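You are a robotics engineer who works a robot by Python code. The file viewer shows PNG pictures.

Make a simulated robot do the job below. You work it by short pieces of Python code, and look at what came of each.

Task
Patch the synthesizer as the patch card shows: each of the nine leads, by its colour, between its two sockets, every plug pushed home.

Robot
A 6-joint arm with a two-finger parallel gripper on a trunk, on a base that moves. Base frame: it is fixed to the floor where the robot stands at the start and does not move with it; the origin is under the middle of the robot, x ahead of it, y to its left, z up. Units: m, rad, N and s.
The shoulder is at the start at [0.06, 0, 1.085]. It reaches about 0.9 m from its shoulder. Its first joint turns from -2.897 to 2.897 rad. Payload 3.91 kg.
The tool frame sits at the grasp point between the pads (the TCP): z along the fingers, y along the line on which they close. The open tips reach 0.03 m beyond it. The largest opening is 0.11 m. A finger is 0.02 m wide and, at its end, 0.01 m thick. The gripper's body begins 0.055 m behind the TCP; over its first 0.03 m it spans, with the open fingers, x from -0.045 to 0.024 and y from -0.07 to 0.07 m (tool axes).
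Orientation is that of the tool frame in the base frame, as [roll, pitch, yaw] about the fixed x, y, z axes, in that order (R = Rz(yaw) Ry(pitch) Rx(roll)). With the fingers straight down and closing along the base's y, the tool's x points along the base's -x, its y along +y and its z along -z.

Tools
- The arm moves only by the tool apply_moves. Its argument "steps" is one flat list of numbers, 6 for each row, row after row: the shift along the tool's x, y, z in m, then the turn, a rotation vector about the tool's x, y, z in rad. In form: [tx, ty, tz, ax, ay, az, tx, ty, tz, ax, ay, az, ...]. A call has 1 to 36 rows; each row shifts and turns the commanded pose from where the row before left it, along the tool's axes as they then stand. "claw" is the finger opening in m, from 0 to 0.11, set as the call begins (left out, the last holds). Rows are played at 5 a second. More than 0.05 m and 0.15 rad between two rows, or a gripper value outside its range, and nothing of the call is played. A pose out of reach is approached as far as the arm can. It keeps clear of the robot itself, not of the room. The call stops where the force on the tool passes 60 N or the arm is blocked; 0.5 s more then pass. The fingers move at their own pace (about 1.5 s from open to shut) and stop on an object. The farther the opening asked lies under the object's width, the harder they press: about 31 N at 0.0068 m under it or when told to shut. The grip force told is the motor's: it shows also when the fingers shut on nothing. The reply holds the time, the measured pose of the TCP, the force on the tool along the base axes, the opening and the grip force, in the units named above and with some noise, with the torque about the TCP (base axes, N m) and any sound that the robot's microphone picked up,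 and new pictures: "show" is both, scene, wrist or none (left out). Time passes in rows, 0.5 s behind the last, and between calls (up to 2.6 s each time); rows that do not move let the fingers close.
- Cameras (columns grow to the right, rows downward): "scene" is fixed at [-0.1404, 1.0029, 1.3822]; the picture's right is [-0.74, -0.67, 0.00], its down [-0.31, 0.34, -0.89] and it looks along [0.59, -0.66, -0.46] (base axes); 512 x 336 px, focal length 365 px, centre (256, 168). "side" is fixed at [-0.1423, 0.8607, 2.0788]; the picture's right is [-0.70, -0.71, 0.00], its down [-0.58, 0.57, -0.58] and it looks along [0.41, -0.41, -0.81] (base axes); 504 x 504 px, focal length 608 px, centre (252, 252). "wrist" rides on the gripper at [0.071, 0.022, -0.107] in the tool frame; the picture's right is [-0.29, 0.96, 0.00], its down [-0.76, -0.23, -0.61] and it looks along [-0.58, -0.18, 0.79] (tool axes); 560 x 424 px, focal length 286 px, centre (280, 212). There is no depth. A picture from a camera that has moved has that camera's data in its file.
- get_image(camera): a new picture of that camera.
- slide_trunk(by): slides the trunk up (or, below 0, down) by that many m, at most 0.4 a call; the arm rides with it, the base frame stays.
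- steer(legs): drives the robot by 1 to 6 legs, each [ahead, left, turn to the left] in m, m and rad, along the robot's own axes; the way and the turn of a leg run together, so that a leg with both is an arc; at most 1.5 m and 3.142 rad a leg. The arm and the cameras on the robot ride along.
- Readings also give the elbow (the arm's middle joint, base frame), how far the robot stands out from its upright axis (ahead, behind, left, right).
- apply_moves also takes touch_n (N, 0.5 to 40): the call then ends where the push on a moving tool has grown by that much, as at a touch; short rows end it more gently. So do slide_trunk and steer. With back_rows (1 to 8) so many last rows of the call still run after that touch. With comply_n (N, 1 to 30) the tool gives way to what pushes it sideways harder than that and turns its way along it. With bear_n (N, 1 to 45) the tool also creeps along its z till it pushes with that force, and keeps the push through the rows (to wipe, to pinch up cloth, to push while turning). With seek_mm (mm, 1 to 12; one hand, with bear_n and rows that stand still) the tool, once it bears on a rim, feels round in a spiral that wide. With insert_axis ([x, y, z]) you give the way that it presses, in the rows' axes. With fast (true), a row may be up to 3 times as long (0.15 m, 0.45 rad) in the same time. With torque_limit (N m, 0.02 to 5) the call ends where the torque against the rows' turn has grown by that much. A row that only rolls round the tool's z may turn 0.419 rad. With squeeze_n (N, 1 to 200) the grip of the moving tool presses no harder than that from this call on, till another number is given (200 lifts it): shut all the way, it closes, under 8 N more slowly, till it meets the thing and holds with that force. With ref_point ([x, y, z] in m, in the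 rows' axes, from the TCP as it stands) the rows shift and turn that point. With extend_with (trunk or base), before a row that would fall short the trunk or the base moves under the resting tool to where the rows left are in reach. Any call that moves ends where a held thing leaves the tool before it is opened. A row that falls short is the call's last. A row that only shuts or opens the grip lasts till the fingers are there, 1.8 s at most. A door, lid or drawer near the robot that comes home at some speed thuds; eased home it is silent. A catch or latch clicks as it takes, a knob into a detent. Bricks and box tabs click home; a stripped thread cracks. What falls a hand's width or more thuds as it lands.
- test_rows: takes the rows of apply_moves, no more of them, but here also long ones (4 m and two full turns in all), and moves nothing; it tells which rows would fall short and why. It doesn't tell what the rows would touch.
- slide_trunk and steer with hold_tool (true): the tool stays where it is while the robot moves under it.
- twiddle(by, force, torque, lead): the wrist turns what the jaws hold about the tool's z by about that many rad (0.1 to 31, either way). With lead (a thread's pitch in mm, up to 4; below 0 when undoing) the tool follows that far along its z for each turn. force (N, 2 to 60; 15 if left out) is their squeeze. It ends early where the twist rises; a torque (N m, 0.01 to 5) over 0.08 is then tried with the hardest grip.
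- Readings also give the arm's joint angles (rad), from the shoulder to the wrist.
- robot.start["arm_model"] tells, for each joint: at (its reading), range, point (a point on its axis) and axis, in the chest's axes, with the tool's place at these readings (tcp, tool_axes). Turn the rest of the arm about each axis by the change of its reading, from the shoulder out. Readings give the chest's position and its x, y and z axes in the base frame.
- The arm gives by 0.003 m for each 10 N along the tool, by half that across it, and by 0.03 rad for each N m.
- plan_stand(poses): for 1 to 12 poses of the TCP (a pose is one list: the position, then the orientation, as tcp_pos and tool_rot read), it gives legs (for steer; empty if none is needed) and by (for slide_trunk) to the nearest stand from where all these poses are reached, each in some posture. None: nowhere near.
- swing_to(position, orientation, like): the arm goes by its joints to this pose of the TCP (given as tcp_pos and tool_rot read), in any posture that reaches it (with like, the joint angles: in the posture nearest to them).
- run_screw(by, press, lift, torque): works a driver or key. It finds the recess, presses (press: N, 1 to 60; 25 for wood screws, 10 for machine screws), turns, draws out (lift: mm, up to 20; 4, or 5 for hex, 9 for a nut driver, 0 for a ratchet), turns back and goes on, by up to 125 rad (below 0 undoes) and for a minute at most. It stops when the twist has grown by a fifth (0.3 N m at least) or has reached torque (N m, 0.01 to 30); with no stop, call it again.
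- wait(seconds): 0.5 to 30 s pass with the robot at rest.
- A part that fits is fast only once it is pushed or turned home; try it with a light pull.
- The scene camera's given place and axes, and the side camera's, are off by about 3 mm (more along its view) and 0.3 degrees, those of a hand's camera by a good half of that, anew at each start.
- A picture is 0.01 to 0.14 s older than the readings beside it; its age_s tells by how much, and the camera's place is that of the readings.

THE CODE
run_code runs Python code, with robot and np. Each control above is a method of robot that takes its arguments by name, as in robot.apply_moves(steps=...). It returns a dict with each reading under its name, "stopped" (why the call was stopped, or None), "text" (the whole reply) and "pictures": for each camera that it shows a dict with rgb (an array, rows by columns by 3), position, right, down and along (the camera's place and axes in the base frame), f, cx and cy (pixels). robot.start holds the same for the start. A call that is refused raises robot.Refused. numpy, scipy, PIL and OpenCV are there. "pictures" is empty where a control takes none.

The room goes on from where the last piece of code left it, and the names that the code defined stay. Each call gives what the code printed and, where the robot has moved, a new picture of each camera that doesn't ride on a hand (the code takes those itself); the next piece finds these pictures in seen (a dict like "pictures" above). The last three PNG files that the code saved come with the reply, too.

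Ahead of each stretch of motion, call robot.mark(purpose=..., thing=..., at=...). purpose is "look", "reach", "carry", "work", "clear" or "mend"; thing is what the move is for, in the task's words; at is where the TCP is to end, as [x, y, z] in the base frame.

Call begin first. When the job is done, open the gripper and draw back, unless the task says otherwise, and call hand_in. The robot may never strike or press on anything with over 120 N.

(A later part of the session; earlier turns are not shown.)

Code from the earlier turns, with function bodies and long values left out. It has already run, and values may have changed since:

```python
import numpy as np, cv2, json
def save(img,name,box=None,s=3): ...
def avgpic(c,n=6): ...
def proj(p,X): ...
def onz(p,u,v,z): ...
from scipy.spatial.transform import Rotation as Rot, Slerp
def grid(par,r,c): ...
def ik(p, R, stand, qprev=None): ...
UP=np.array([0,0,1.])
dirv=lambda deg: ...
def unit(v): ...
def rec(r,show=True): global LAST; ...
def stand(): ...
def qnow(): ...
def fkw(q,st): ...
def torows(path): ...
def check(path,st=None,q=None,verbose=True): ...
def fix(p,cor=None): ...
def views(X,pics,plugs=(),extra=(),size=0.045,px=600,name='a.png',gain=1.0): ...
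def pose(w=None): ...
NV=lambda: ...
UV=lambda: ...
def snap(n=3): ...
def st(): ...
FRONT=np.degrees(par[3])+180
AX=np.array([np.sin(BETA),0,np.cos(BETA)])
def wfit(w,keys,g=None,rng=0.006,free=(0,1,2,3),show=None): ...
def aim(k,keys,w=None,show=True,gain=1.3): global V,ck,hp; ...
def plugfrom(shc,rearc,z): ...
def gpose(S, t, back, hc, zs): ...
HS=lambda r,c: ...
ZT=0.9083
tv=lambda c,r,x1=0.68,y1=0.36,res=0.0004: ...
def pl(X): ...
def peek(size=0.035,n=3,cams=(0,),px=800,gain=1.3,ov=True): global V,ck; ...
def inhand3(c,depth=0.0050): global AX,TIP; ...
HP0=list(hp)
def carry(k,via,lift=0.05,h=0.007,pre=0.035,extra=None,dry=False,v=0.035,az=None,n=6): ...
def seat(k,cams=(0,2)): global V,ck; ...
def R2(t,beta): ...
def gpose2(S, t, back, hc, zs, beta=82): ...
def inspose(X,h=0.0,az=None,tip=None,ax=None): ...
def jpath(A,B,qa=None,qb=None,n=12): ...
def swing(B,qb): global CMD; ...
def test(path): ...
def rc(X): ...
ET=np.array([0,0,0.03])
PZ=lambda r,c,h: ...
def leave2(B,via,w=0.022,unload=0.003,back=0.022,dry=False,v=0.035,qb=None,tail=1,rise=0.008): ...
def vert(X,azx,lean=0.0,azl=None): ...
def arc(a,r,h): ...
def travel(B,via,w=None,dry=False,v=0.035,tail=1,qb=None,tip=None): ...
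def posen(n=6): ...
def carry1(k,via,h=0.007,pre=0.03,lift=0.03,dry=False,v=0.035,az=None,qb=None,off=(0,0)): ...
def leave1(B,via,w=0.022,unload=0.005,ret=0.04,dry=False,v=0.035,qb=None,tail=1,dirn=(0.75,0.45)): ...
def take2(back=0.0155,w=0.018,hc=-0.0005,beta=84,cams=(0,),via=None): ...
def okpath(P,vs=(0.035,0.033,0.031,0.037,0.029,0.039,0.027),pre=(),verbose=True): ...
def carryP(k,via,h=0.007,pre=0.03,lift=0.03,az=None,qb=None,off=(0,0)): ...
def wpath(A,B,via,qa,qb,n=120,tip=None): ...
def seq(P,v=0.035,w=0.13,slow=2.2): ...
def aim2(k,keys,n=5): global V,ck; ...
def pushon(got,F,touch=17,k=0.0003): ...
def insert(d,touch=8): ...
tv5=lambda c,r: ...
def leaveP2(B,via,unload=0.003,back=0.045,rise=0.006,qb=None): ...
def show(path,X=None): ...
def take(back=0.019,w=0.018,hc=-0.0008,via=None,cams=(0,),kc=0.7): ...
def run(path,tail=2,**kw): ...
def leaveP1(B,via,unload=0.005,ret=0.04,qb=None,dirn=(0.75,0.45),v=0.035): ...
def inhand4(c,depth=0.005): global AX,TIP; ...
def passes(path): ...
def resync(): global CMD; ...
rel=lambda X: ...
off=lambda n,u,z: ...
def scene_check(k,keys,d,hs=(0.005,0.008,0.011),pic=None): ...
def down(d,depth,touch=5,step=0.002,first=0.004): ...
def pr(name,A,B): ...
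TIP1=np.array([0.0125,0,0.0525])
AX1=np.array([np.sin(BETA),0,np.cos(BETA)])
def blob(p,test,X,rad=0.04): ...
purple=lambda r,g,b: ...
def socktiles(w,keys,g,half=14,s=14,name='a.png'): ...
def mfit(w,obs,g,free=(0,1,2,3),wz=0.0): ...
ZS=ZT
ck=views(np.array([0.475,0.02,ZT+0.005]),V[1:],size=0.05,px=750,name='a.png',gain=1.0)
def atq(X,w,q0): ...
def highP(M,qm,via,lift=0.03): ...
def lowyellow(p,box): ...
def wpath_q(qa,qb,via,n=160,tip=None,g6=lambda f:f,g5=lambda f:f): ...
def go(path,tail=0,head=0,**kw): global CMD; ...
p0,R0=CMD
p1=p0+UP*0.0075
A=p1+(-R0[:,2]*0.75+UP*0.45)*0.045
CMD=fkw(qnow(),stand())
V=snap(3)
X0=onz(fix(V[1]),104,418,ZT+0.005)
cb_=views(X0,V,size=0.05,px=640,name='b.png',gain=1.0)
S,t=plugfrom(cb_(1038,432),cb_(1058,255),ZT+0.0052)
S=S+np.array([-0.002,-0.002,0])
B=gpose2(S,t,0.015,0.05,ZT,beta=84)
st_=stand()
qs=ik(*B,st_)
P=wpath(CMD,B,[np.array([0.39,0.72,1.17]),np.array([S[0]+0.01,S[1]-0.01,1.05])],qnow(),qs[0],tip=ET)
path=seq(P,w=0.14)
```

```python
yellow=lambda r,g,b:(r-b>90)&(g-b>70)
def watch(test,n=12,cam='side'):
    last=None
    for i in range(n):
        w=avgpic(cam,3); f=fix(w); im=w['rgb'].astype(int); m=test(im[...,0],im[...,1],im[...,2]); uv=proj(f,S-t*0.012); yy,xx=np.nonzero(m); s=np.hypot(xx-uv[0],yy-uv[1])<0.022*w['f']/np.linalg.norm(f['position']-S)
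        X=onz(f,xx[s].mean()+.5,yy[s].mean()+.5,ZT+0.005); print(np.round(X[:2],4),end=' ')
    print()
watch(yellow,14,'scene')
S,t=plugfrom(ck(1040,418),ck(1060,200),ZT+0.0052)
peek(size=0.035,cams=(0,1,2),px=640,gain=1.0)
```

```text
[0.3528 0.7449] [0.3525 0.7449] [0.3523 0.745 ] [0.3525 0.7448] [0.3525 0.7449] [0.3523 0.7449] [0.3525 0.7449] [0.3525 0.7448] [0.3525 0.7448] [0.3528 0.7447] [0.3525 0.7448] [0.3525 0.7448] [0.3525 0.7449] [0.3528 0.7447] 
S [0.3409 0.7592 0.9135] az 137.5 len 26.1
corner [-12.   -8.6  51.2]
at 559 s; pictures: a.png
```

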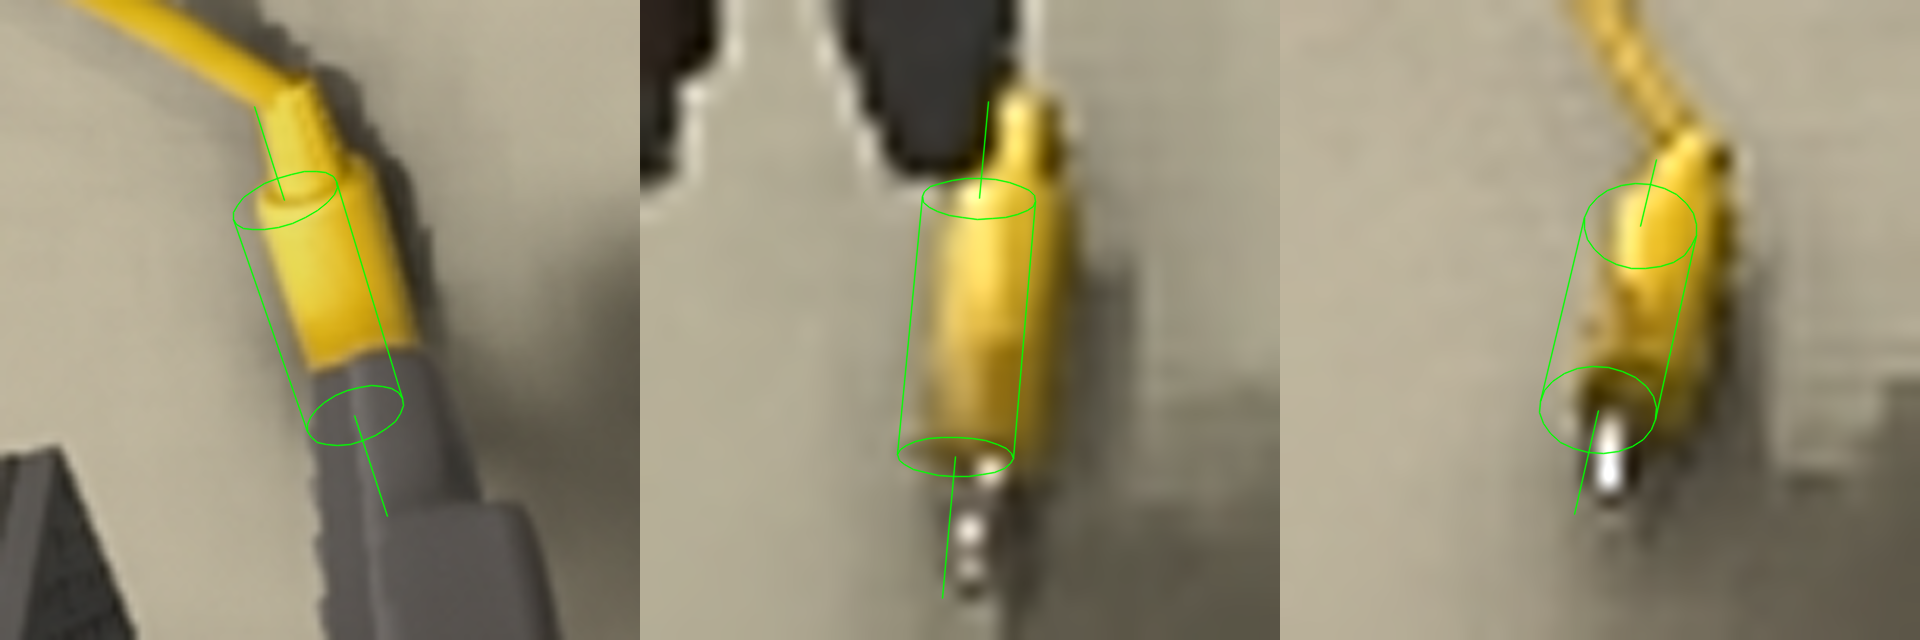

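```python
Ss,ts=plugfrom(ck(985,458),ck(1013,195),ZT+0.0052)
rear=onz(*ck(313,183),ZT+0.0052); a_=onz(*ck(363,335),ZT+0.0052); tw=unit(a_-rear); print(np.degrees(np.arctan2(tw[1],tw[0])))
t=unit(ts+tw); S=rear+t*0.026; print(S)
robot.mark(purpose='reach',thing='yellow lead, second plug',at=[float(x) for x in gpose2(S,t,0.016,-0.0005,ZS,beta=84)[0]])
take2(back=0.0165,w=0.02,via=[UP*0.022,UP*0.012])
```

```text
S [0.3387 0.7572 0.9135] az 136.6 len 26.5
138.33673437288647
[0.3393 0.7563 0.9135]
offset [ 1.3 -1.7 -0.9]
rows 7 ok True qend [-0.84  0.87  1.11  0.11  1.16 -1.61] min|q6| 1.16 maxstep [0.   0.01 0.03 0.   0.03 0.01]
t 560.9 tcp [0.3541, 0.7432, 0.9385] F [-1.0, -1.7, 5.0] M [-0.05, -0.05, 0.0] w 0.0192 ff 0.0 q [-0.833, 0.874, 0.0, 1.108, 0.117, 1.161, -1.609] stop None
  >> ["joints allow a turn about the tool's z of: [4.538, -1.396]"]
  err mm [ 2.7 -1.   0.1] rot [ 0.001  0.001 -0.002]
t 562.1 tcp [0.3542, 0.7437, 0.9385] F [-0.1, -0.7, 5.3] M [-0.04, -0.02, -0.01] w 0.0109 ff 30.7 q [-0.834, 0.874, 0.0, 1.107, 0.115, 1.159, -1.604] stop None
  >> ['mean force: [-0.45, -0.72, 5.37]', "joints allow a turn about the tool's z of: [4.538, -1.396]"]
corner [-6.8  0.1  1. ]
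at 562 s; pictures: scene, side, a.png
```

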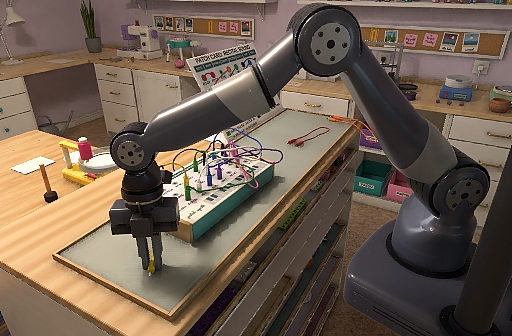

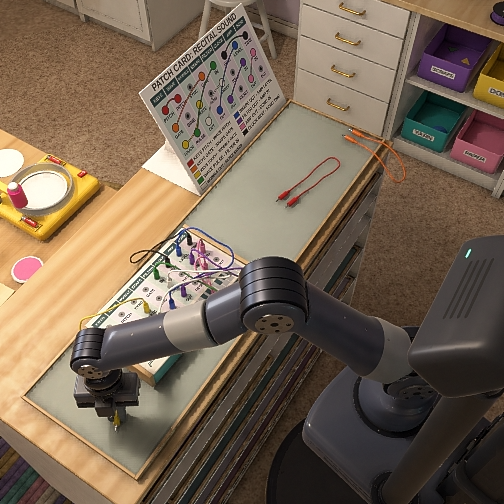

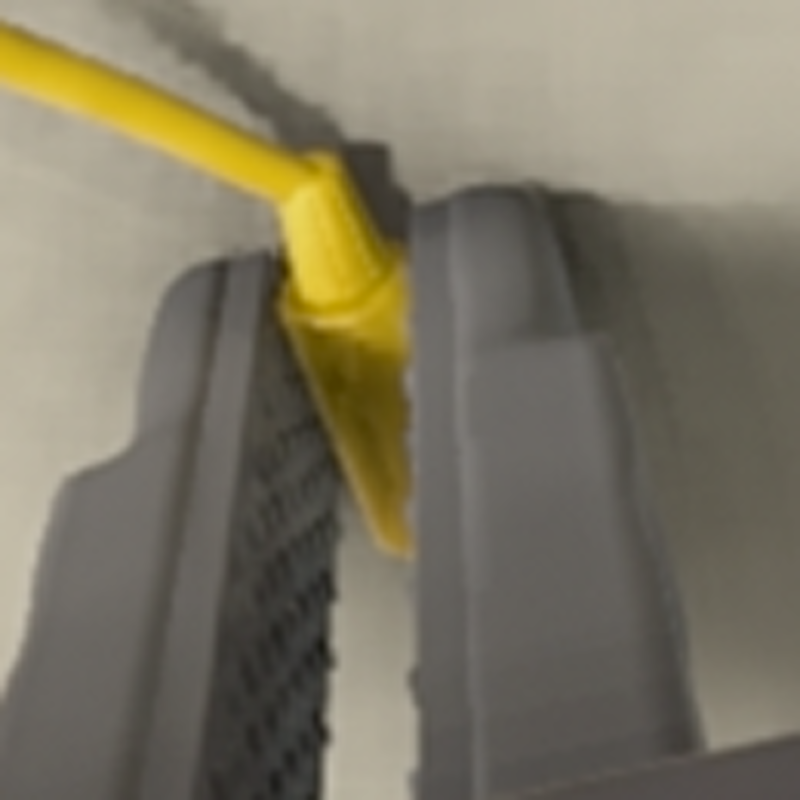

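```python
inhand4(ck(343,290),depth=0.0053); resync()
k=(2,0); E=inspose(grid(HP0,*k),0.007); qs=ik(E[0]+UP*0.045,E[1],stand()); print(qnow(),[np.round(q,2) for q in qs])
via=[np.array([0.32,0.74,1.04]),PZ(3.0,-0.2,0.13)]
P=carryP(k,via,h=0.007,pre=0.045,off=(-0.003,0),qb=qs[0],lift=0.04); path=seq(P); print(len(path)); show(path,TIP)
```

```text
rear [ 6.6 -1.5 25. ] TIP [-32.2  -1.   29.1] beta -84.0 beyond low edge 21.9
resync [ 0.002 -0.001 -0.005] [ 2.  -0.1  1.8]
[-0.834  0.874  1.107  0.115  1.159 -1.604] [array([-0.95,  0.63,  1.95, -2.22,  1.09, -0.44]), array([-0.95,  0.63,  1.95,  0.92, -1.09,  2.7 ])]
20
rows 19 ok True qend [-0.95  0.76  1.95 -2.27  1.17 -0.33] min|q6| 1.10 maxstep [0.06 0.08 0.08 0.21 0.05 0.11]
[[ 0.87  0.81  0.72  0.65  0.59  0.55  0.53  0.53  0.58  0.72]
 [ 0.12  0.07 -0.18 -0.44 -0.71 -0.99 -1.29 -1.62 -2.02 -2.25]
 [ 1.16  1.24  1.23  1.21  1.19  1.17  1.15  1.13  1.1   1.15]
 [-1.6  -1.57 -1.45 -1.32 -1.19 -1.05 -0.9  -0.74 -0.54 -0.36]]
[[3.9, -3.9, -40.4], [4.0, -3.8, 3.6], [4.0, -3.5, 29.5], [3.9, -3.1, 52.5], [3.8, -2.5, 71.3], [3.5, -1.9, 84.9], [3.2, -1.2, 91.7], [2.8, -0.6, 88.8], [2.3, -0.1, 68.5], [2.0, 0.0, 17.7]]
body low [37, 82, 108, 121, 126, 123, 113, 95, 65, 13]
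every row is in reach
at 562 s; pictures: scene, side
```

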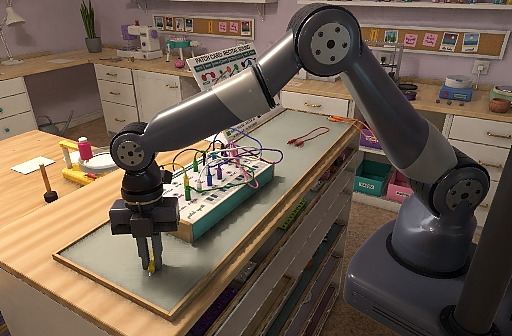

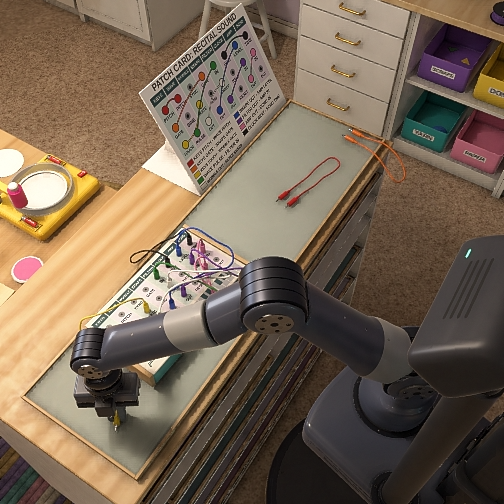

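```python
robot.mark(purpose='carry',thing='yellow lead, second plug to KEYS TOUCH',at=[float(x) for x in path[-1][0]])
r=run(path); hp=[0.4835,0.509,0.9545,0.166,0.038,0.038]
V=snap(4); save(V[0]['rgb'],'w.png',None,2)
p_,R_=pose(V[0]); ck=views(PZ(2,0,0.01),V[1:],size=0.03,px=600,name='a.png',gain=0.9,plugs=[(p_+R_@(TIP-AX*0.0135),R_@AX)])
```

```text
rows 19 ok True qend [-0.95  0.76  1.95 -2.27  1.17 -0.33] min|q6| 1.10 maxstep [0.06 0.08 0.08 0.21 0.05 0.11]
t 566.4 tcp [0.3978, 0.6263, 0.9945] F [0.2, 0.0, -0.1] M [0.0, -0.01, 0.0] w 0.0108 ff 31.5 q [-0.948, 0.759, 0.0, 1.951, -2.271, 1.173, -0.328] stop None
  >> ['mean force: [0.58, 0.07, -0.21]', "joints allow a turn about the tool's z of: [3.316, -2.618]"]
  err mm [-0.7 -0.2 -0.6] rot [-0.004 -0.001  0.006]
at 567 s; pictures: scene, side, w.png, a.png
```

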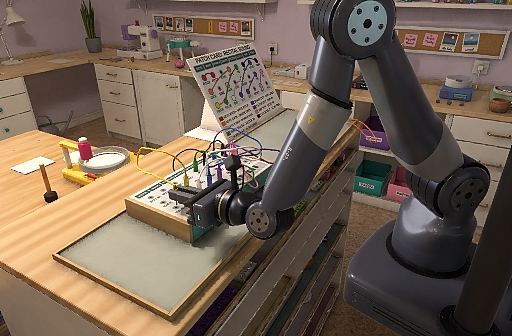

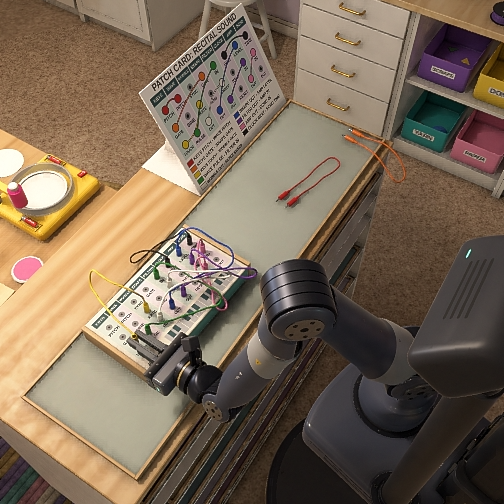

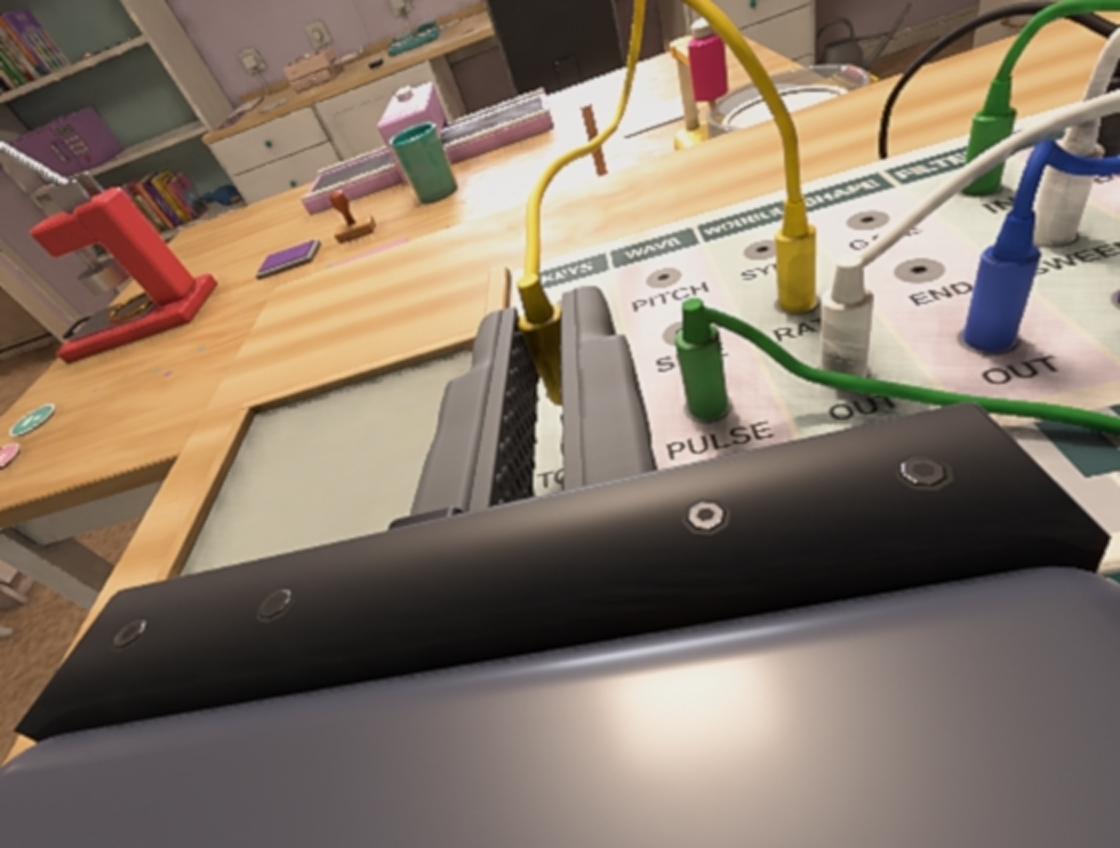

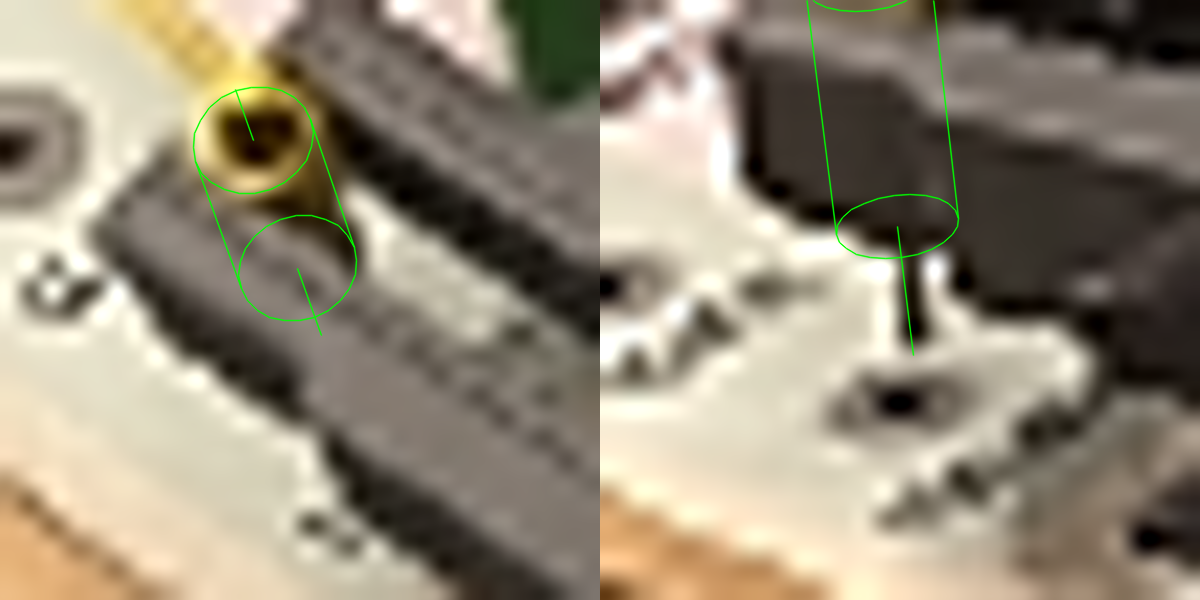

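```python
keys=[(0,1),(0,3),(1,3)]
d=aim(k,keys,show=False)
ct=socktiles(V[0],keys+[(0,2),(1,1)],hp)
scene_check(k,[(0,0),(0,1),(1,0),(2,0)],d,hs=(0.009,0.011,0.013))
g=list(hp); g[2]=0.9542; h_=wfit(V[0],keys,g=g,rng=0.003,free=(0,1,3)); p_,R_=pose(V[0]); dd=grid(h_,*k)-(p_+R_@TIP); print(np.round([dd@NV()*1e3,dd@UV()*1e3,dd[2]*1e3],2))
scene_check(k,[(0,0),(0,1),(1,0),(2,0)],dd,hs=(0.009,0.011,0.013))
```

```text
[((0, 1), 43, [0.0, -0.0]), ((0, 3), 51, [-0.0, -0.0]), ((1, 3), 56, [0.0, 0.0])]
[0.484  0.5088 0.955  0.171  0.038  0.038 ]
hole-tip n,u,z [ 1.29  0.85 -5.4 ] axis [-0.    -0.004]
offs [[0.2, 0.16], [-0.03, 0.15], [0.17, 0.12], [0.28, 0.01]]
pin n relative to the hole (h,n,min,max) [(9, -2.25, 32, 240), (11, -2.5, 24, 234), (13, -2.75, 26, 236)]  wrist says -1.29
[((0, 1), 43, [0.6, 0.0]), ((0, 3), 51, [-0.1, 0.1]), ((1, 3), 56, [-0.1, -0.0])]
[0.4853 0.5085 0.9542 0.1736 0.038  0.038 ]
[ 2.15  0.18 -6.19]
offs [[0.2, 0.16], [-0.03, 0.15], [0.17, 0.12], [0.28, 0.01]]
pin n relative to the hole (h,n,min,max) [(9, -2.75, 48, 240), (11, -3.25, 25, 238), (13, -3.5, 27, 230)]  wrist says -2.15
at 567 s; pictures: a.png
```

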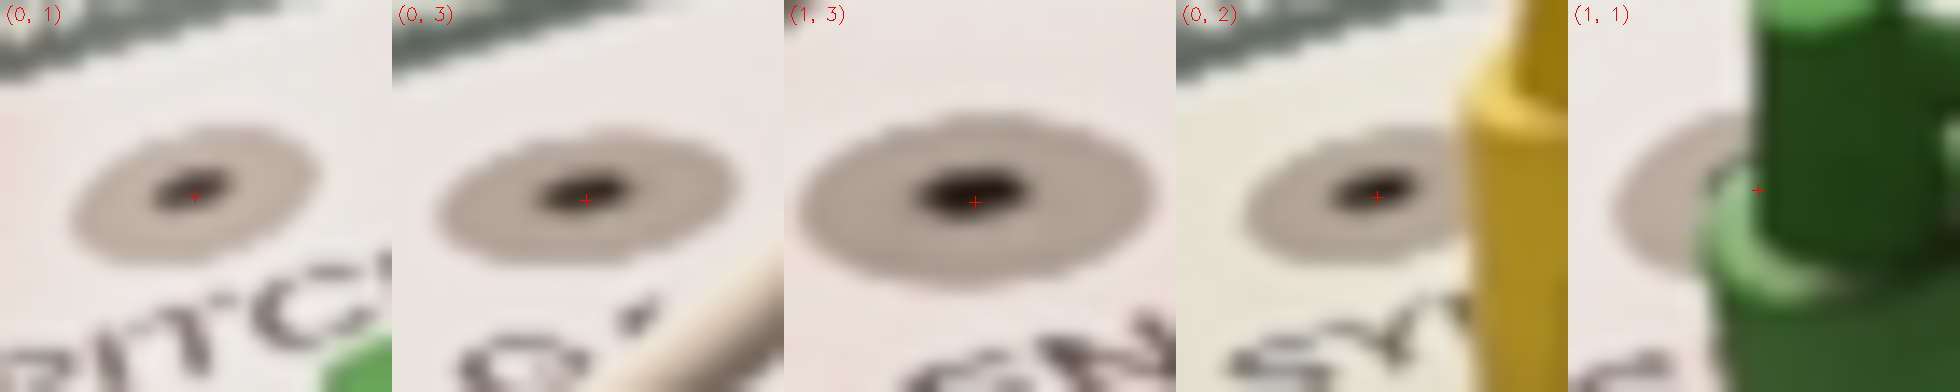

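```python
d=NV()*0.0017+UV()*0.0009+UP*-0.0056
robot.mark(purpose='work',thing='yellow lead, push plug into KEYS TOUCH',at=[float(x) for x in CMD[0]+d-UP*0.0135])
r,ok=insert(d); print(ok)
seat(k)
```

```text
rows 7 ok True qend [-0.94  0.8   1.93 -2.28  1.19 -0.31] min|q6| 1.17 maxstep [0.   0.01 0.01 0.   0.   0.  ]
t 568.3 tcp [0.3986, 0.6283, 0.9811] F [-0.6, -0.6, 2.5] M [0.01, -0.09, -0.04] w 0.0108 ff 31.3 q [-0.946, 0.803, 0.0, 1.937, -2.283, 1.196, -0.302] stop None
  >> ["joints allow a turn about the tool's z of: [3.316, -2.618]"]
  err mm [-0.4  0.3 -0.1] rot [-0.003 -0.003  0.003]
depth 7.5
rows 7 ok True qend [-0.94  0.84  1.93 -2.29  1.21 -0.28] min|q6| 1.19 maxstep [0.   0.01 0.   0.   0.   0.  ]
t 570.0 tcp [0.3985, 0.6286, 0.9733] F [-2.6, -2.9, 16.9] M [-0.02, -0.3, -0.08] w 0.0108 ff 31.0 q [-0.948, 0.836, 0.0, 1.929, -2.292, 1.225, -0.279] stop None
  >> ["joints allow a turn about the tool's z of: [3.142, -2.618]", 'heard: snap']
  err mm [-0.1 -0.1  4.6] rot [ 0.004 -0.017  0.002]
depth 15.2
True
at 570 s; pictures: scene, side, a.png
```

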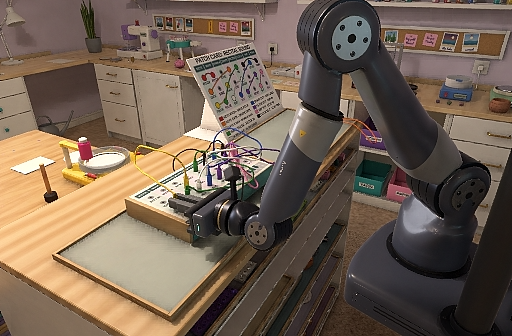

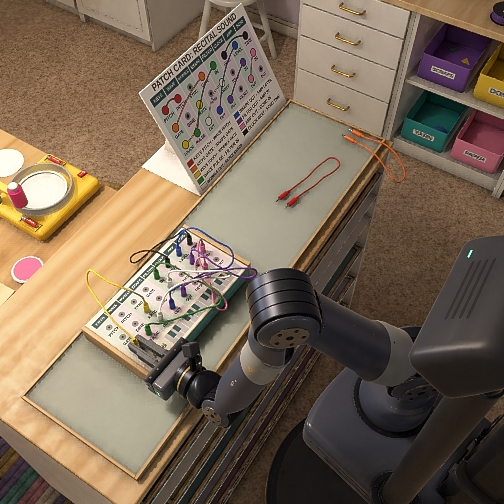

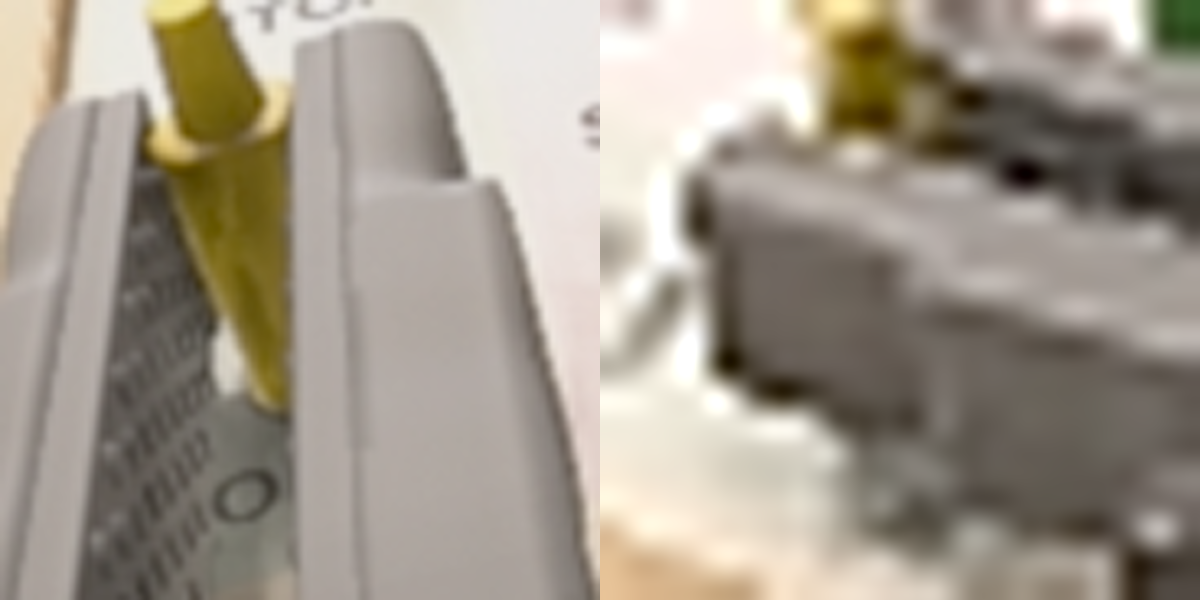

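```python
V=snap(5)
ck=views(np.array([0.53,-0.186,ZT+0.005]),V[1:2],size=0.05,px=750,name='a.png',gain=1.0); save(V[2]['rgb'],'s.png',None,2)
st_=stand(); S=np.array([0.543,-0.171,ZT+0.0052]); t=dirv(0)
B=gpose(S,t,0.034,0.027,ZT); print(qnow(),[np.round(q,2) for q in ik(*B,st_)])
for da in (0,-60,-75,-90):
    E=inspose(grid(HP0,0,3),0.008,az=FRONT+da,tip=TIP1,ax=AX1); print(da,[np.round(q,2).tolist() for q in ik(*E,st_)],np.round(ik(E[0]+UP*0.06,E[1],st_)[0],2))
```

```text
[-0.948  0.836  1.929 -2.292  1.225 -0.279] [array([0.97, 1.04, 0.97, 1.06, 0.84, 1.54]), array([ 0.97,  1.04,  0.97, -2.08, -0.84, -1.6 ])]
0 [[-0.47, 0.52, 1.63, -0.51, 0.4, 0.73], [-0.47, 0.52, 1.63, 2.63, -0.4, -2.41]] [-0.47  0.43  1.55 -0.37  0.55  0.58]
-60 [[-0.66, 0.8, 1.16, -0.7, 1.26, 1.8], [-0.66, 0.8, 1.16, 2.44, -1.26, -1.34]] [-0.66  0.73  1.08 -0.68  1.37  1.7 ]
-75 [[-0.65, 0.9, 0.97, -0.65, 1.47, 1.94], [-0.65, 0.9, 0.97, 2.5, -1.47, -1.21]] [-0.65  0.84  0.89 -0.64  1.59  1.85]
-90 [[-0.63, 1.01, 0.77, -0.58, 1.69, 2.07], [-0.63, 1.01, 0.77, 2.56, -1.69, -1.07]] [-0.63  0.96  0.67 -0.6   1.8   1.99]
at 570 s; pictures: a.png, s.png
```

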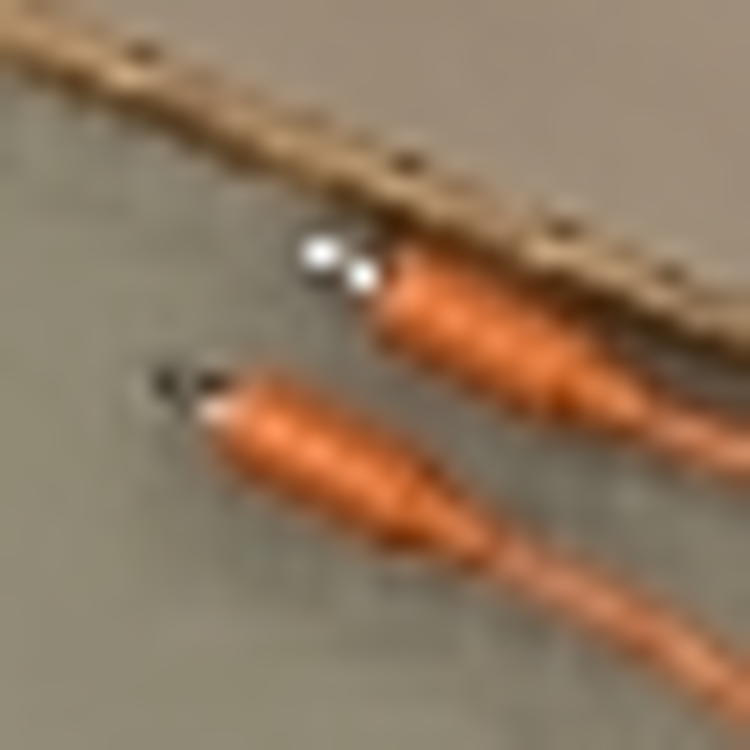

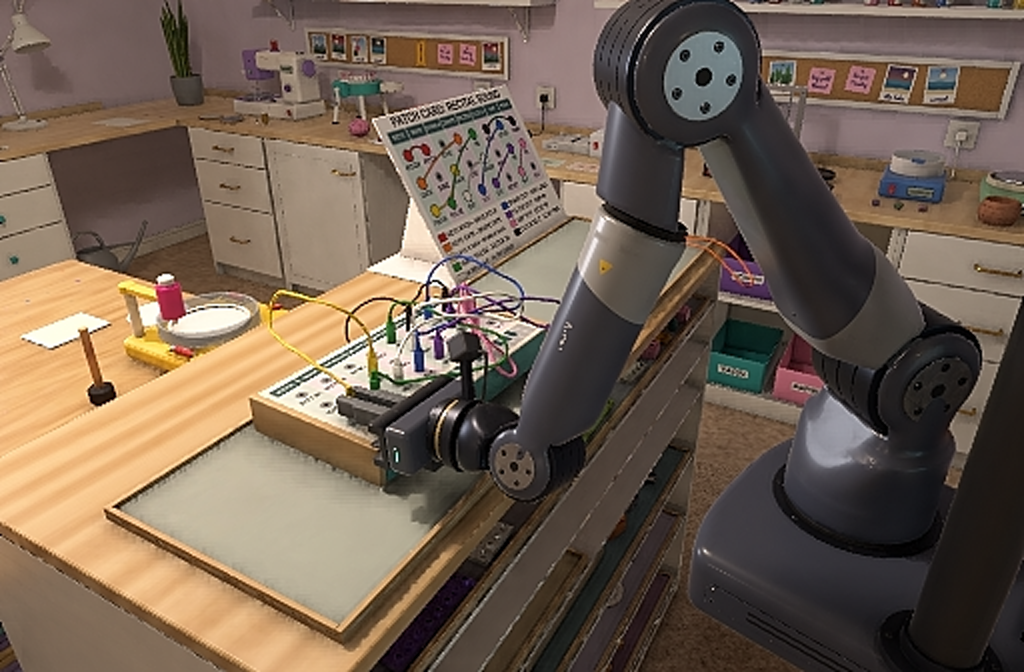

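```python
S,t=plugfrom(ck(238,418),ck(415,505),ZT+0.0052)
def best_seq(P,pre=(),vs=(0.044,0.042,0.040,0.046,0.038,0.036),ws=(0.135,0.125,0.115),slows=(1.0,1.2,1.5),maxn=35):
    out=[]
    for sl in slows:
        for v in vs:
            for w in ws:
                path=list(pre)+seq(P,v=v,w=w,slow=sl); Q=check(path,verbose=False)
                if Q is None or len(path)-1>maxn: continue
                rows=torows(path)
                if np.linalg.norm(rows[:,:3],axis=1).max()>0.049 or np.linalg.norm(rows[:,3:],axis=1).max()>0.148: continue
                out.append((min(np.abs(Q[:,4]).min(),0.045)-0.0005*len(path),path,v,w,sl))
    out.sort(key=lambda o:-o[0])
    for o in out[:8]:
        if passes(o[1]): print('v,w,slow',o[2:]); return o[1]
    print('none passes',len(out)); return None
S=S+np.array([0.0005,0,0]); B=gpose(S,t,0.034,0.027,ZT); st_=stand(); qb=ik(*B,st_)[1]
p0,R0=CMD; p1=p0+UP*0.0048; hz=unit(R0[:,2]*[1,1,0]); A=(p1-hz*0.04+UP*0.008,R0); qa=ik(*A,st_,qnow())
via=[PZ(3.1,0.0,0.15),PZ(1.5,2.0,0.25),np.array([0.54,0.15,1.20]),np.array([0.52,-0.16,1.08])]
P=[(p1+(A[0]-p1)*f,R0) for f in np.linspace(0,1,8)[:-1]]+wpath(A,B,via,qa,qb,tip=ET)
path=best_seq(P,pre=[CMD,(p0+UP*0.0028,R0),(p1,R0)]); show(path)
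```

```text
S [ 0.5397 -0.1692  0.9135] az 8.7 len 25.2
v,w,slow (0.044, 0.125, 1.0)
rows 28 ok True qend [ 1.    1.11  0.83 -2.14 -1.02 -1.63] min|q6| 0.03 maxstep [0.13 0.17 0.14 0.04 0.16 0.13]
[[ 0.84  0.83  0.8   0.5   0.23  0.08  0.01  0.02  0.08  0.19  0.33  0.51  0.71  0.96  1.11]
 [-2.29 -2.29 -2.25 -2.2  -2.18 -2.17 -2.17 -2.17 -2.16 -2.17 -2.16 -2.16 -2.15 -2.14 -2.14]
 [ 1.23  1.2   1.23  1.01  0.72  0.49  0.3   0.13 -0.03 -0.18 -0.33 -0.49 -0.66 -0.88 -1.02]
 [-0.28 -0.29 -0.28 -0.48 -0.72 -0.91 -1.03 -1.05 -1.05 -1.05 -1.09 -1.19 -1.34 -1.51 -1.63]]
[[1.9, 0.0, 11.9], [1.9, 0.0, 16.7], [2.4, 0.0, 20.9], [2.9, 0.3, 87.6], [2.5, 1.8, 148.9], [2.2, 3.9, 181.4], [2.0, 6.2, 195.7], [1.9, 8.5, 198.3], [1.9, 10.9, 192.1], [2.0, 13.1, 178.5], [2.1, 15.3, 157.5], [2.4, 17.5, 128.4], [2.6, 19.4, 88.4], [2.9, 21.0, 31.0], [3.1, 21.4, -11.7]]
body low [-24, -19, -14, 58, 124, 160, 178, 186, 187, 181, 165, 141, 104, 48, 5]
every row is in reach
at 570 s; pictures: scene, side
```

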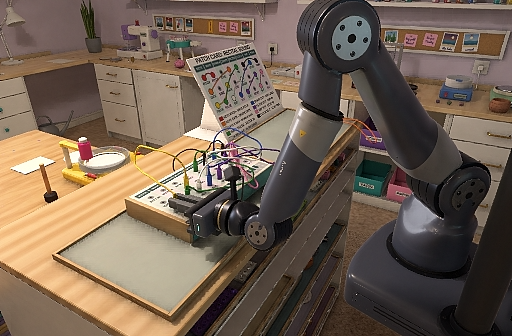

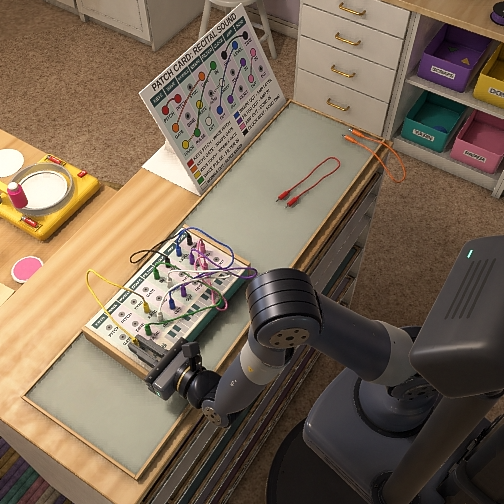

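```python
robot.mark(purpose='reach',thing='orange lead, first plug',at=[float(x) for x in B[0]])
r=run(path,tail=1,claw=0.02)
peek(gain=1.0,cams=(0,1),px=750)
```

```text
rows 28 ok True qend [ 1.    1.11  0.83 -2.14 -1.02 -1.63] min|q6| 0.03 maxstep [0.13 0.17 0.14 0.04 0.16 0.13]
t 577.2 tcp [0.4918, -0.1768, 0.9604] F [0.4, 0.3, 0.4] M [0.01, -0.01, -0.01] w 0.0199 ff 0.0 q [0.997, 1.108, 0.0, 0.834, -2.14, -1.018, -1.635] stop None
  >> ["joints allow a turn about the tool's z of: [4.538, -1.222]"]
  err mm [ 2.9 -0.1 -1.1] rot [-0.006  0.003  0.006]
corner [-31.3  -0.6  25.9]
at 577 s; pictures: scene, side, a.png
```

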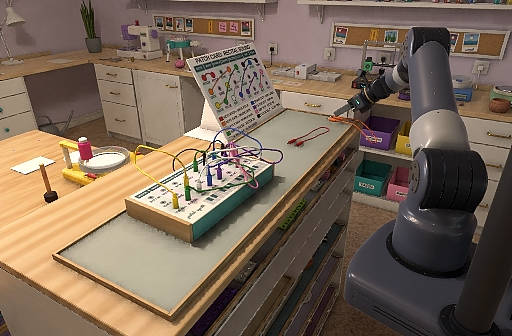

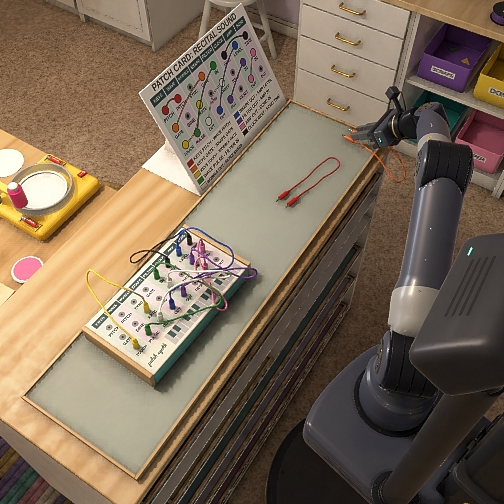

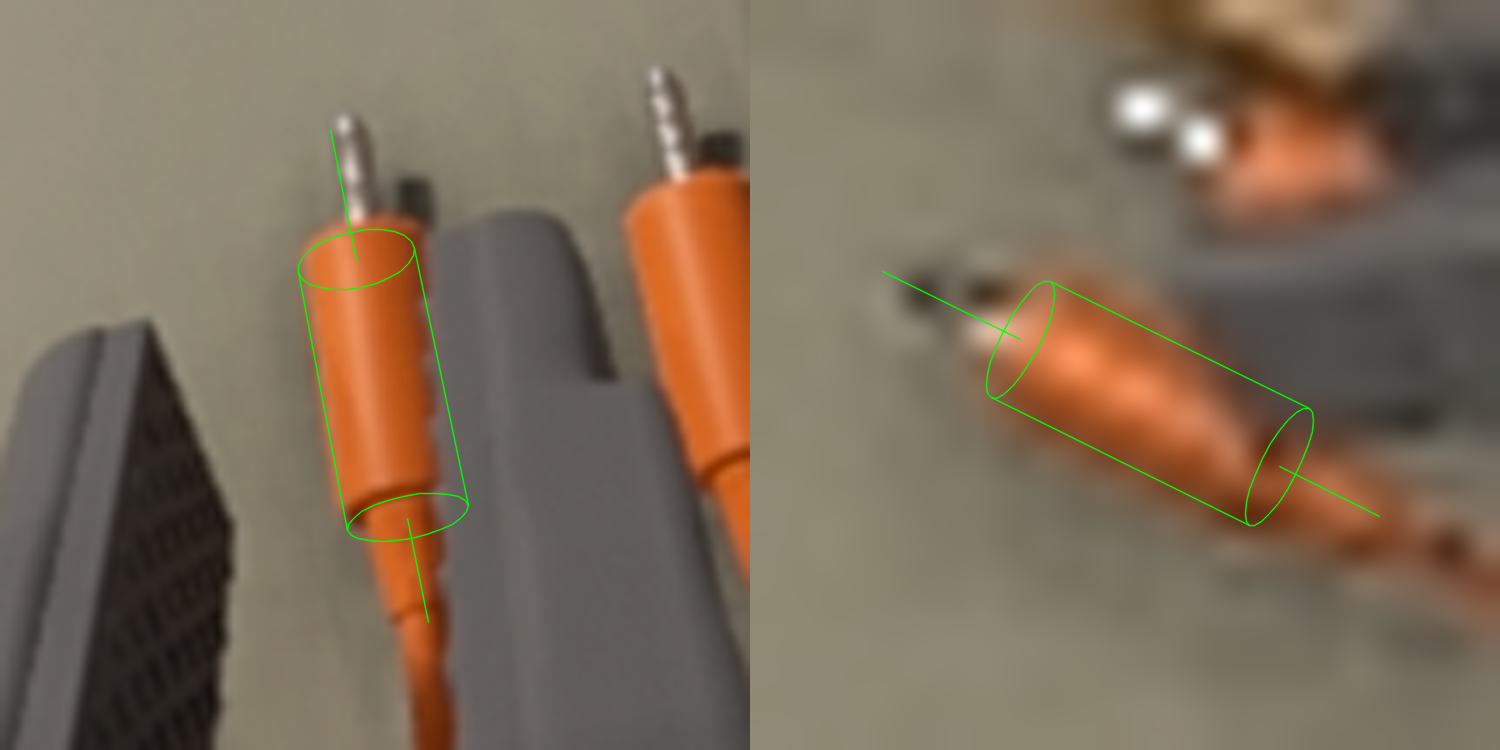

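```python
S,t=plugfrom(ck(364,247),ck(399,508),ZT+0.0052)
robot.mark(purpose='reach',thing='orange lead, first plug',at=[float(x) for x in gpose(S,t,0.019,-0.0008,ZS)[0]])
take(back=0.019,w=0.018,hc=-0.0008)
```

```text
S [ 0.5414 -0.17    0.9135] az 5.3 len 26.0
offset [ 2.9 -0.1 -1.1]
rows 6 ok True qend [ 0.97  1.14  0.87 -2.09 -0.92 -1.65] min|q6| 0.92 maxstep [0.01 0.01 0.02 0.01 0.04 0.  ]
t 578.6 tcp [0.5079, -0.1733, 0.9331] F [0.4, -0.5, 2.9] M [0.06, -0.05, 0.02] w 0.0181 ff 0.0 q [0.965, 1.141, 0.0, 0.855, -2.103, -0.92, -1.635] stop None
  >> ["joints allow a turn about the tool's z of: [4.538, -1.222]"]
  err mm [3.6 0.6 0.1] rot [-0.003  0.004  0.006]
t 579.1 tcp [0.5074, -0.1722, 0.9352] F [-0.9, 1.8, 4.1] M [0.07, -0.09, 0.03] w 0.0107 ff 31.2 q [0.967, 1.141, 0.0, 0.857, -2.1, -0.922, -1.639] stop None
  >> ['mean force: [-0.42, 0.78, 3.08]', "joints allow a turn about the tool's z of: [4.538, -1.222]"]
corner [-16.8   1.    0.8]
at 579 s; pictures: scene, side, a.png
```

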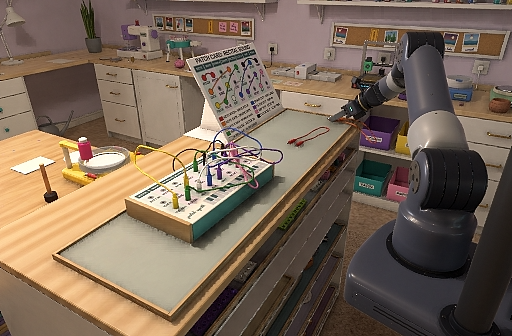

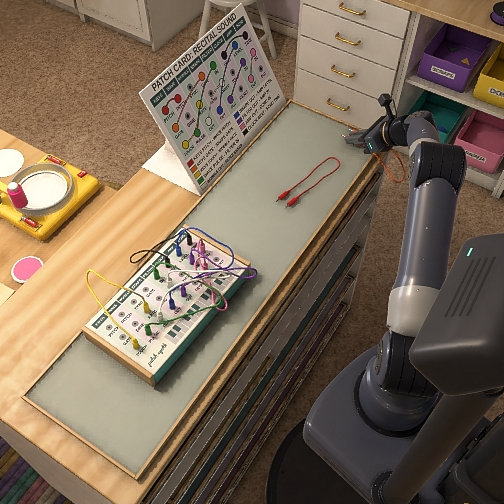

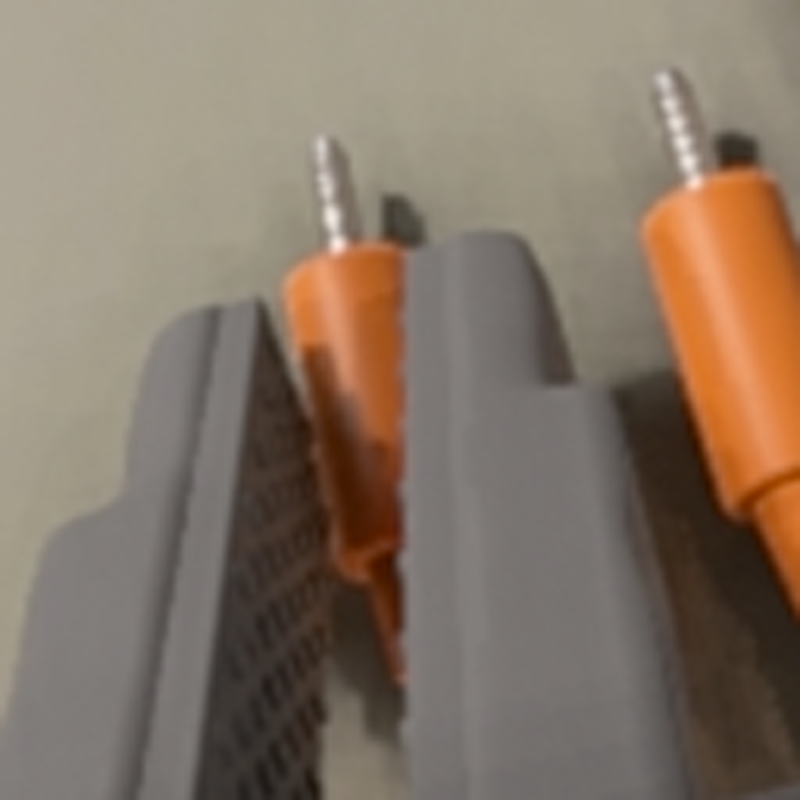

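```python
inhand3(ck(324,141),depth=0.0052); resync()
st_=stand()
Rm=inspose(np.zeros(3),0,az=FRONT+5)[1]; Rm=Rot.from_rotvec(dirv(14+90)*-np.radians(30)).as_matrix()@Rm
Xm=np.array([0.43,0.745,1.27]); M=(Xm-Rm@TIP,Rm); qm=ik(*M,st_)[0]; print(np.round(qm,2),np.round(Rm[:,2],2),np.round(Rm@AX,2),qnow())
via=[np.array([0.52,-0.20,1.40]),np.array([0.52,-0.16,1.62]),np.array([0.50,0.25,1.58]),np.array([0.49,0.62,1.56]),np.array([0.44,0.73,1.42])]
P=highP(M,qm,via)
path=best_seq(P,vs=(0.048,0.047,0.046,0.045,0.044),ws=(0.145,0.14,0.135),slows=(1.0,),maxn=40)
if path:
    Q=check(path); print(np.round(Q[::2],2).T); print(np.round([p+R@(TIP-AX*0.052) for p,R in path[::2]],2).T); print(np.round([R@AX for p,R in path[::2]],1).T)
else: print(len(seq(P,v=0.048,w=0.145,slow=1)))
```

```text
TIP [13.  -1.1 51.1] beyond low corner 18.5
resync [-0.001  0.001  0.008] [3.8 1.8 1.3]
[-1.06  0.34  1.22 -1.06  0.89  1.22] [ 0.9   0.23 -0.37] [ 0.49  0.12 -0.87] [ 0.967  1.141  0.857 -2.1   -0.922 -1.639]
v,w,slow (0.048, 0.135, 1.0)
rows 39 ok True qend [-1.06  0.34  1.22 -1.06  0.89  1.22] min|q6| 0.03 maxstep [0.13 0.1  0.05 0.04 0.07 0.11]
[[ 0.97  0.97  0.98  0.96  0.94  0.89  0.83  0.73  0.58  0.38  0.14 -0.13 -0.39 -0.63 -0.78 -0.87 -0.95 -1.   -1.04 -1.06]
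 [ 1.14  1.01  0.83  0.67  0.53  0.42  0.31  0.21  0.07 -0.04 -0.12 -0.15 -0.13 -0.06  0.01  0.08  0.15  0.21  0.27  0.33]
 [ 0.86  0.91  1.    1.06  1.1   1.13  1.17  1.22  1.29  1.36  1.42  1.45  1.46  1.44  1.4   1.36  1.31  1.28  1.25  1.22]
 [-2.1  -2.11 -2.04 -1.96 -1.88 -1.8  -1.72 -1.64 -1.58 -1.57 -1.57 -1.57 -1.56 -1.53 -1.46 -1.38 -1.31 -1.23 -1.15 -1.07]
 [-0.92 -0.92 -0.85 -0.76 -0.67 -0.58 -0.48 -0.39 -0.27 -0.15 -0.03  0.09  0.21  0.34  0.44  0.52  0.61  0.7   0.79  0.88]
 [-1.64 -1.52 -1.35 -1.15 -0.93 -0.72 -0.51 -0.31 -0.16 -0.12 -0.12 -0.12 -0.11 -0.01  0.17  0.36  0.57  0.77  0.99  1.18]]
[[ 0.5   0.5   0.49  0.49  0.49  0.49  0.49  0.49  0.48  0.47  0.46  0.45  0.44  0.42  0.41  0.41  0.4   0.4   0.4   0.4 ]
 [-0.17 -0.17 -0.17 -0.15 -0.13 -0.1  -0.05  0.    0.09  0.18  0.28  0.37  0.47  0.56  0.62  0.66  0.7   0.72  0.73  0.74]
 [ 0.91  0.99  1.08  1.17  1.26  1.34  1.4   1.45  1.49  1.52  1.52  1.52  1.51  1.49  1.47  1.45  1.42  1.39  1.36  1.32]]
[[ 1.   1.   1.   0.9  0.8  0.7  0.6  0.5  0.5  0.6  0.7  0.8  0.9  0.9  1.   0.9  0.9  0.7  0.6  0.5]
 [ 0.1  0.  -0.2 -0.3 -0.5 -0.6 -0.7 -0.8 -0.8 -0.8 -0.7 -0.6 -0.5 -0.4 -0.3 -0.2 -0.1 -0.   0.   0.1]
 [-0.   0.   0.1  0.3  0.4  0.4  0.4  0.3  0.3  0.3  0.3  0.3  0.2  0.1 -0.1 -0.3 -0.5 -0.7 -0.8 -0.9]]
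at 579 s; pictures: scene, side
```

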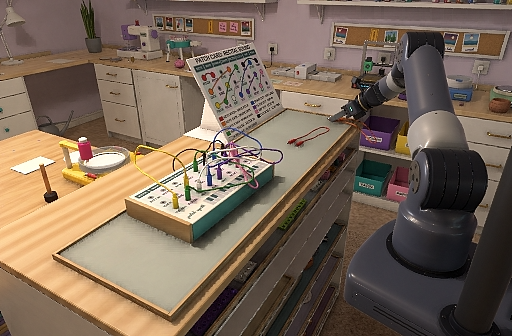

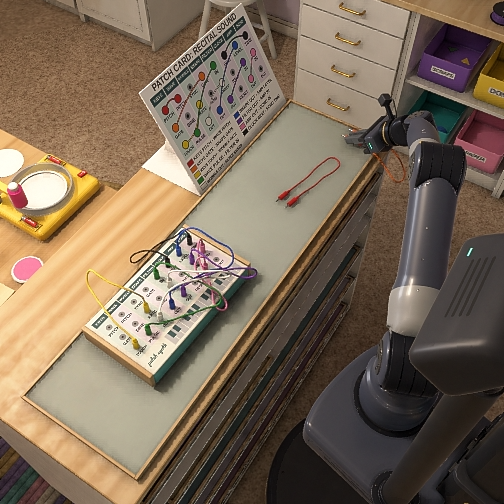

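```python
Rm=inspose(np.zeros(3),0,az=FRONT+5)[1]; Rm=Rot.from_rotvec(dirv(14+90)*-np.radians(36)).as_matrix()@Rm
Xm=np.array([0.43,0.735,1.30]); M=(Xm-Rm@TIP,Rm); qm=ik(*M,st_)[0]
via=[np.array([0.52,-0.19,1.36]),np.array([0.52,-0.12,1.55]),np.array([0.50,0.25,1.54]),np.array([0.49,0.60,1.53]),np.array([0.445,0.71,1.41])]
P=highP(M,qm,via)
path=best_seq(P,vs=(0.048,0.0475,0.047,0.046,0.045),ws=(0.145,0.14,0.135,0.13),slows=(1.0,),maxn=36)
if path:
    Q=check(path); print(np.round(Q[:,4],2)); print(np.round([p+R@(TIP-AX*0.052) for p,R in path[::2]],2).T); print(np.round([R@AX for p,R in path[::2]],1).T)
else: print(len(seq(P,v=0.048,w=0.145,slow=1)))
```

```text
v,w,slow (0.048, 0.145, 1.0)
rows 36 ok True qend [-1.07  0.29  1.26 -1.18  0.87  1.3 ] min|q6| 0.01 maxstep [0.14 0.1  0.06 0.04 0.07 0.12]
[-0.92 -0.95 -0.92 -0.88 -0.84 -0.79 -0.74 -0.69 -0.64 -0.59 -0.54 -0.49 -0.44 -0.39 -0.32 -0.26 -0.2  -0.14 -0.07 -0.01  0.05  0.11  0.17  0.24  0.31  0.38
  0.43  0.48  0.52  0.57  0.62  0.66  0.71  0.76  0.81  0.85  0.87]
[[ 0.5   0.5   0.49  0.49  0.49  0.49  0.49  0.48  0.48  0.47  0.45  0.44  0.43  0.42  0.41  0.4   0.4   0.4   0.4 ]
 [-0.17 -0.17 -0.16 -0.14 -0.11 -0.06 -0.01  0.07  0.16  0.26  0.35  0.45  0.54  0.61  0.66  0.69  0.71  0.72  0.73]
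 [ 0.91  0.99  1.08  1.18  1.26  1.33  1.39  1.44  1.47  1.48  1.49  1.48  1.47  1.45  1.43  1.42  1.39  1.36  1.34]]
[[ 1.   1.   1.   0.9  0.8  0.7  0.6  0.6  0.6  0.7  0.8  0.9  0.9  0.9  0.9  0.9  0.8  0.6  0.6]
 [ 0.1  0.  -0.2 -0.4 -0.6 -0.7 -0.8 -0.8 -0.8 -0.7 -0.6 -0.5 -0.4 -0.3 -0.2 -0.1 -0.   0.1  0.1]
 [-0.   0.   0.1  0.2  0.3  0.3  0.3  0.2  0.2  0.2  0.2  0.2  0.1 -0.1 -0.3 -0.5 -0.7 -0.8 -0.8]]
at 579 s; pictures: scene, side
```

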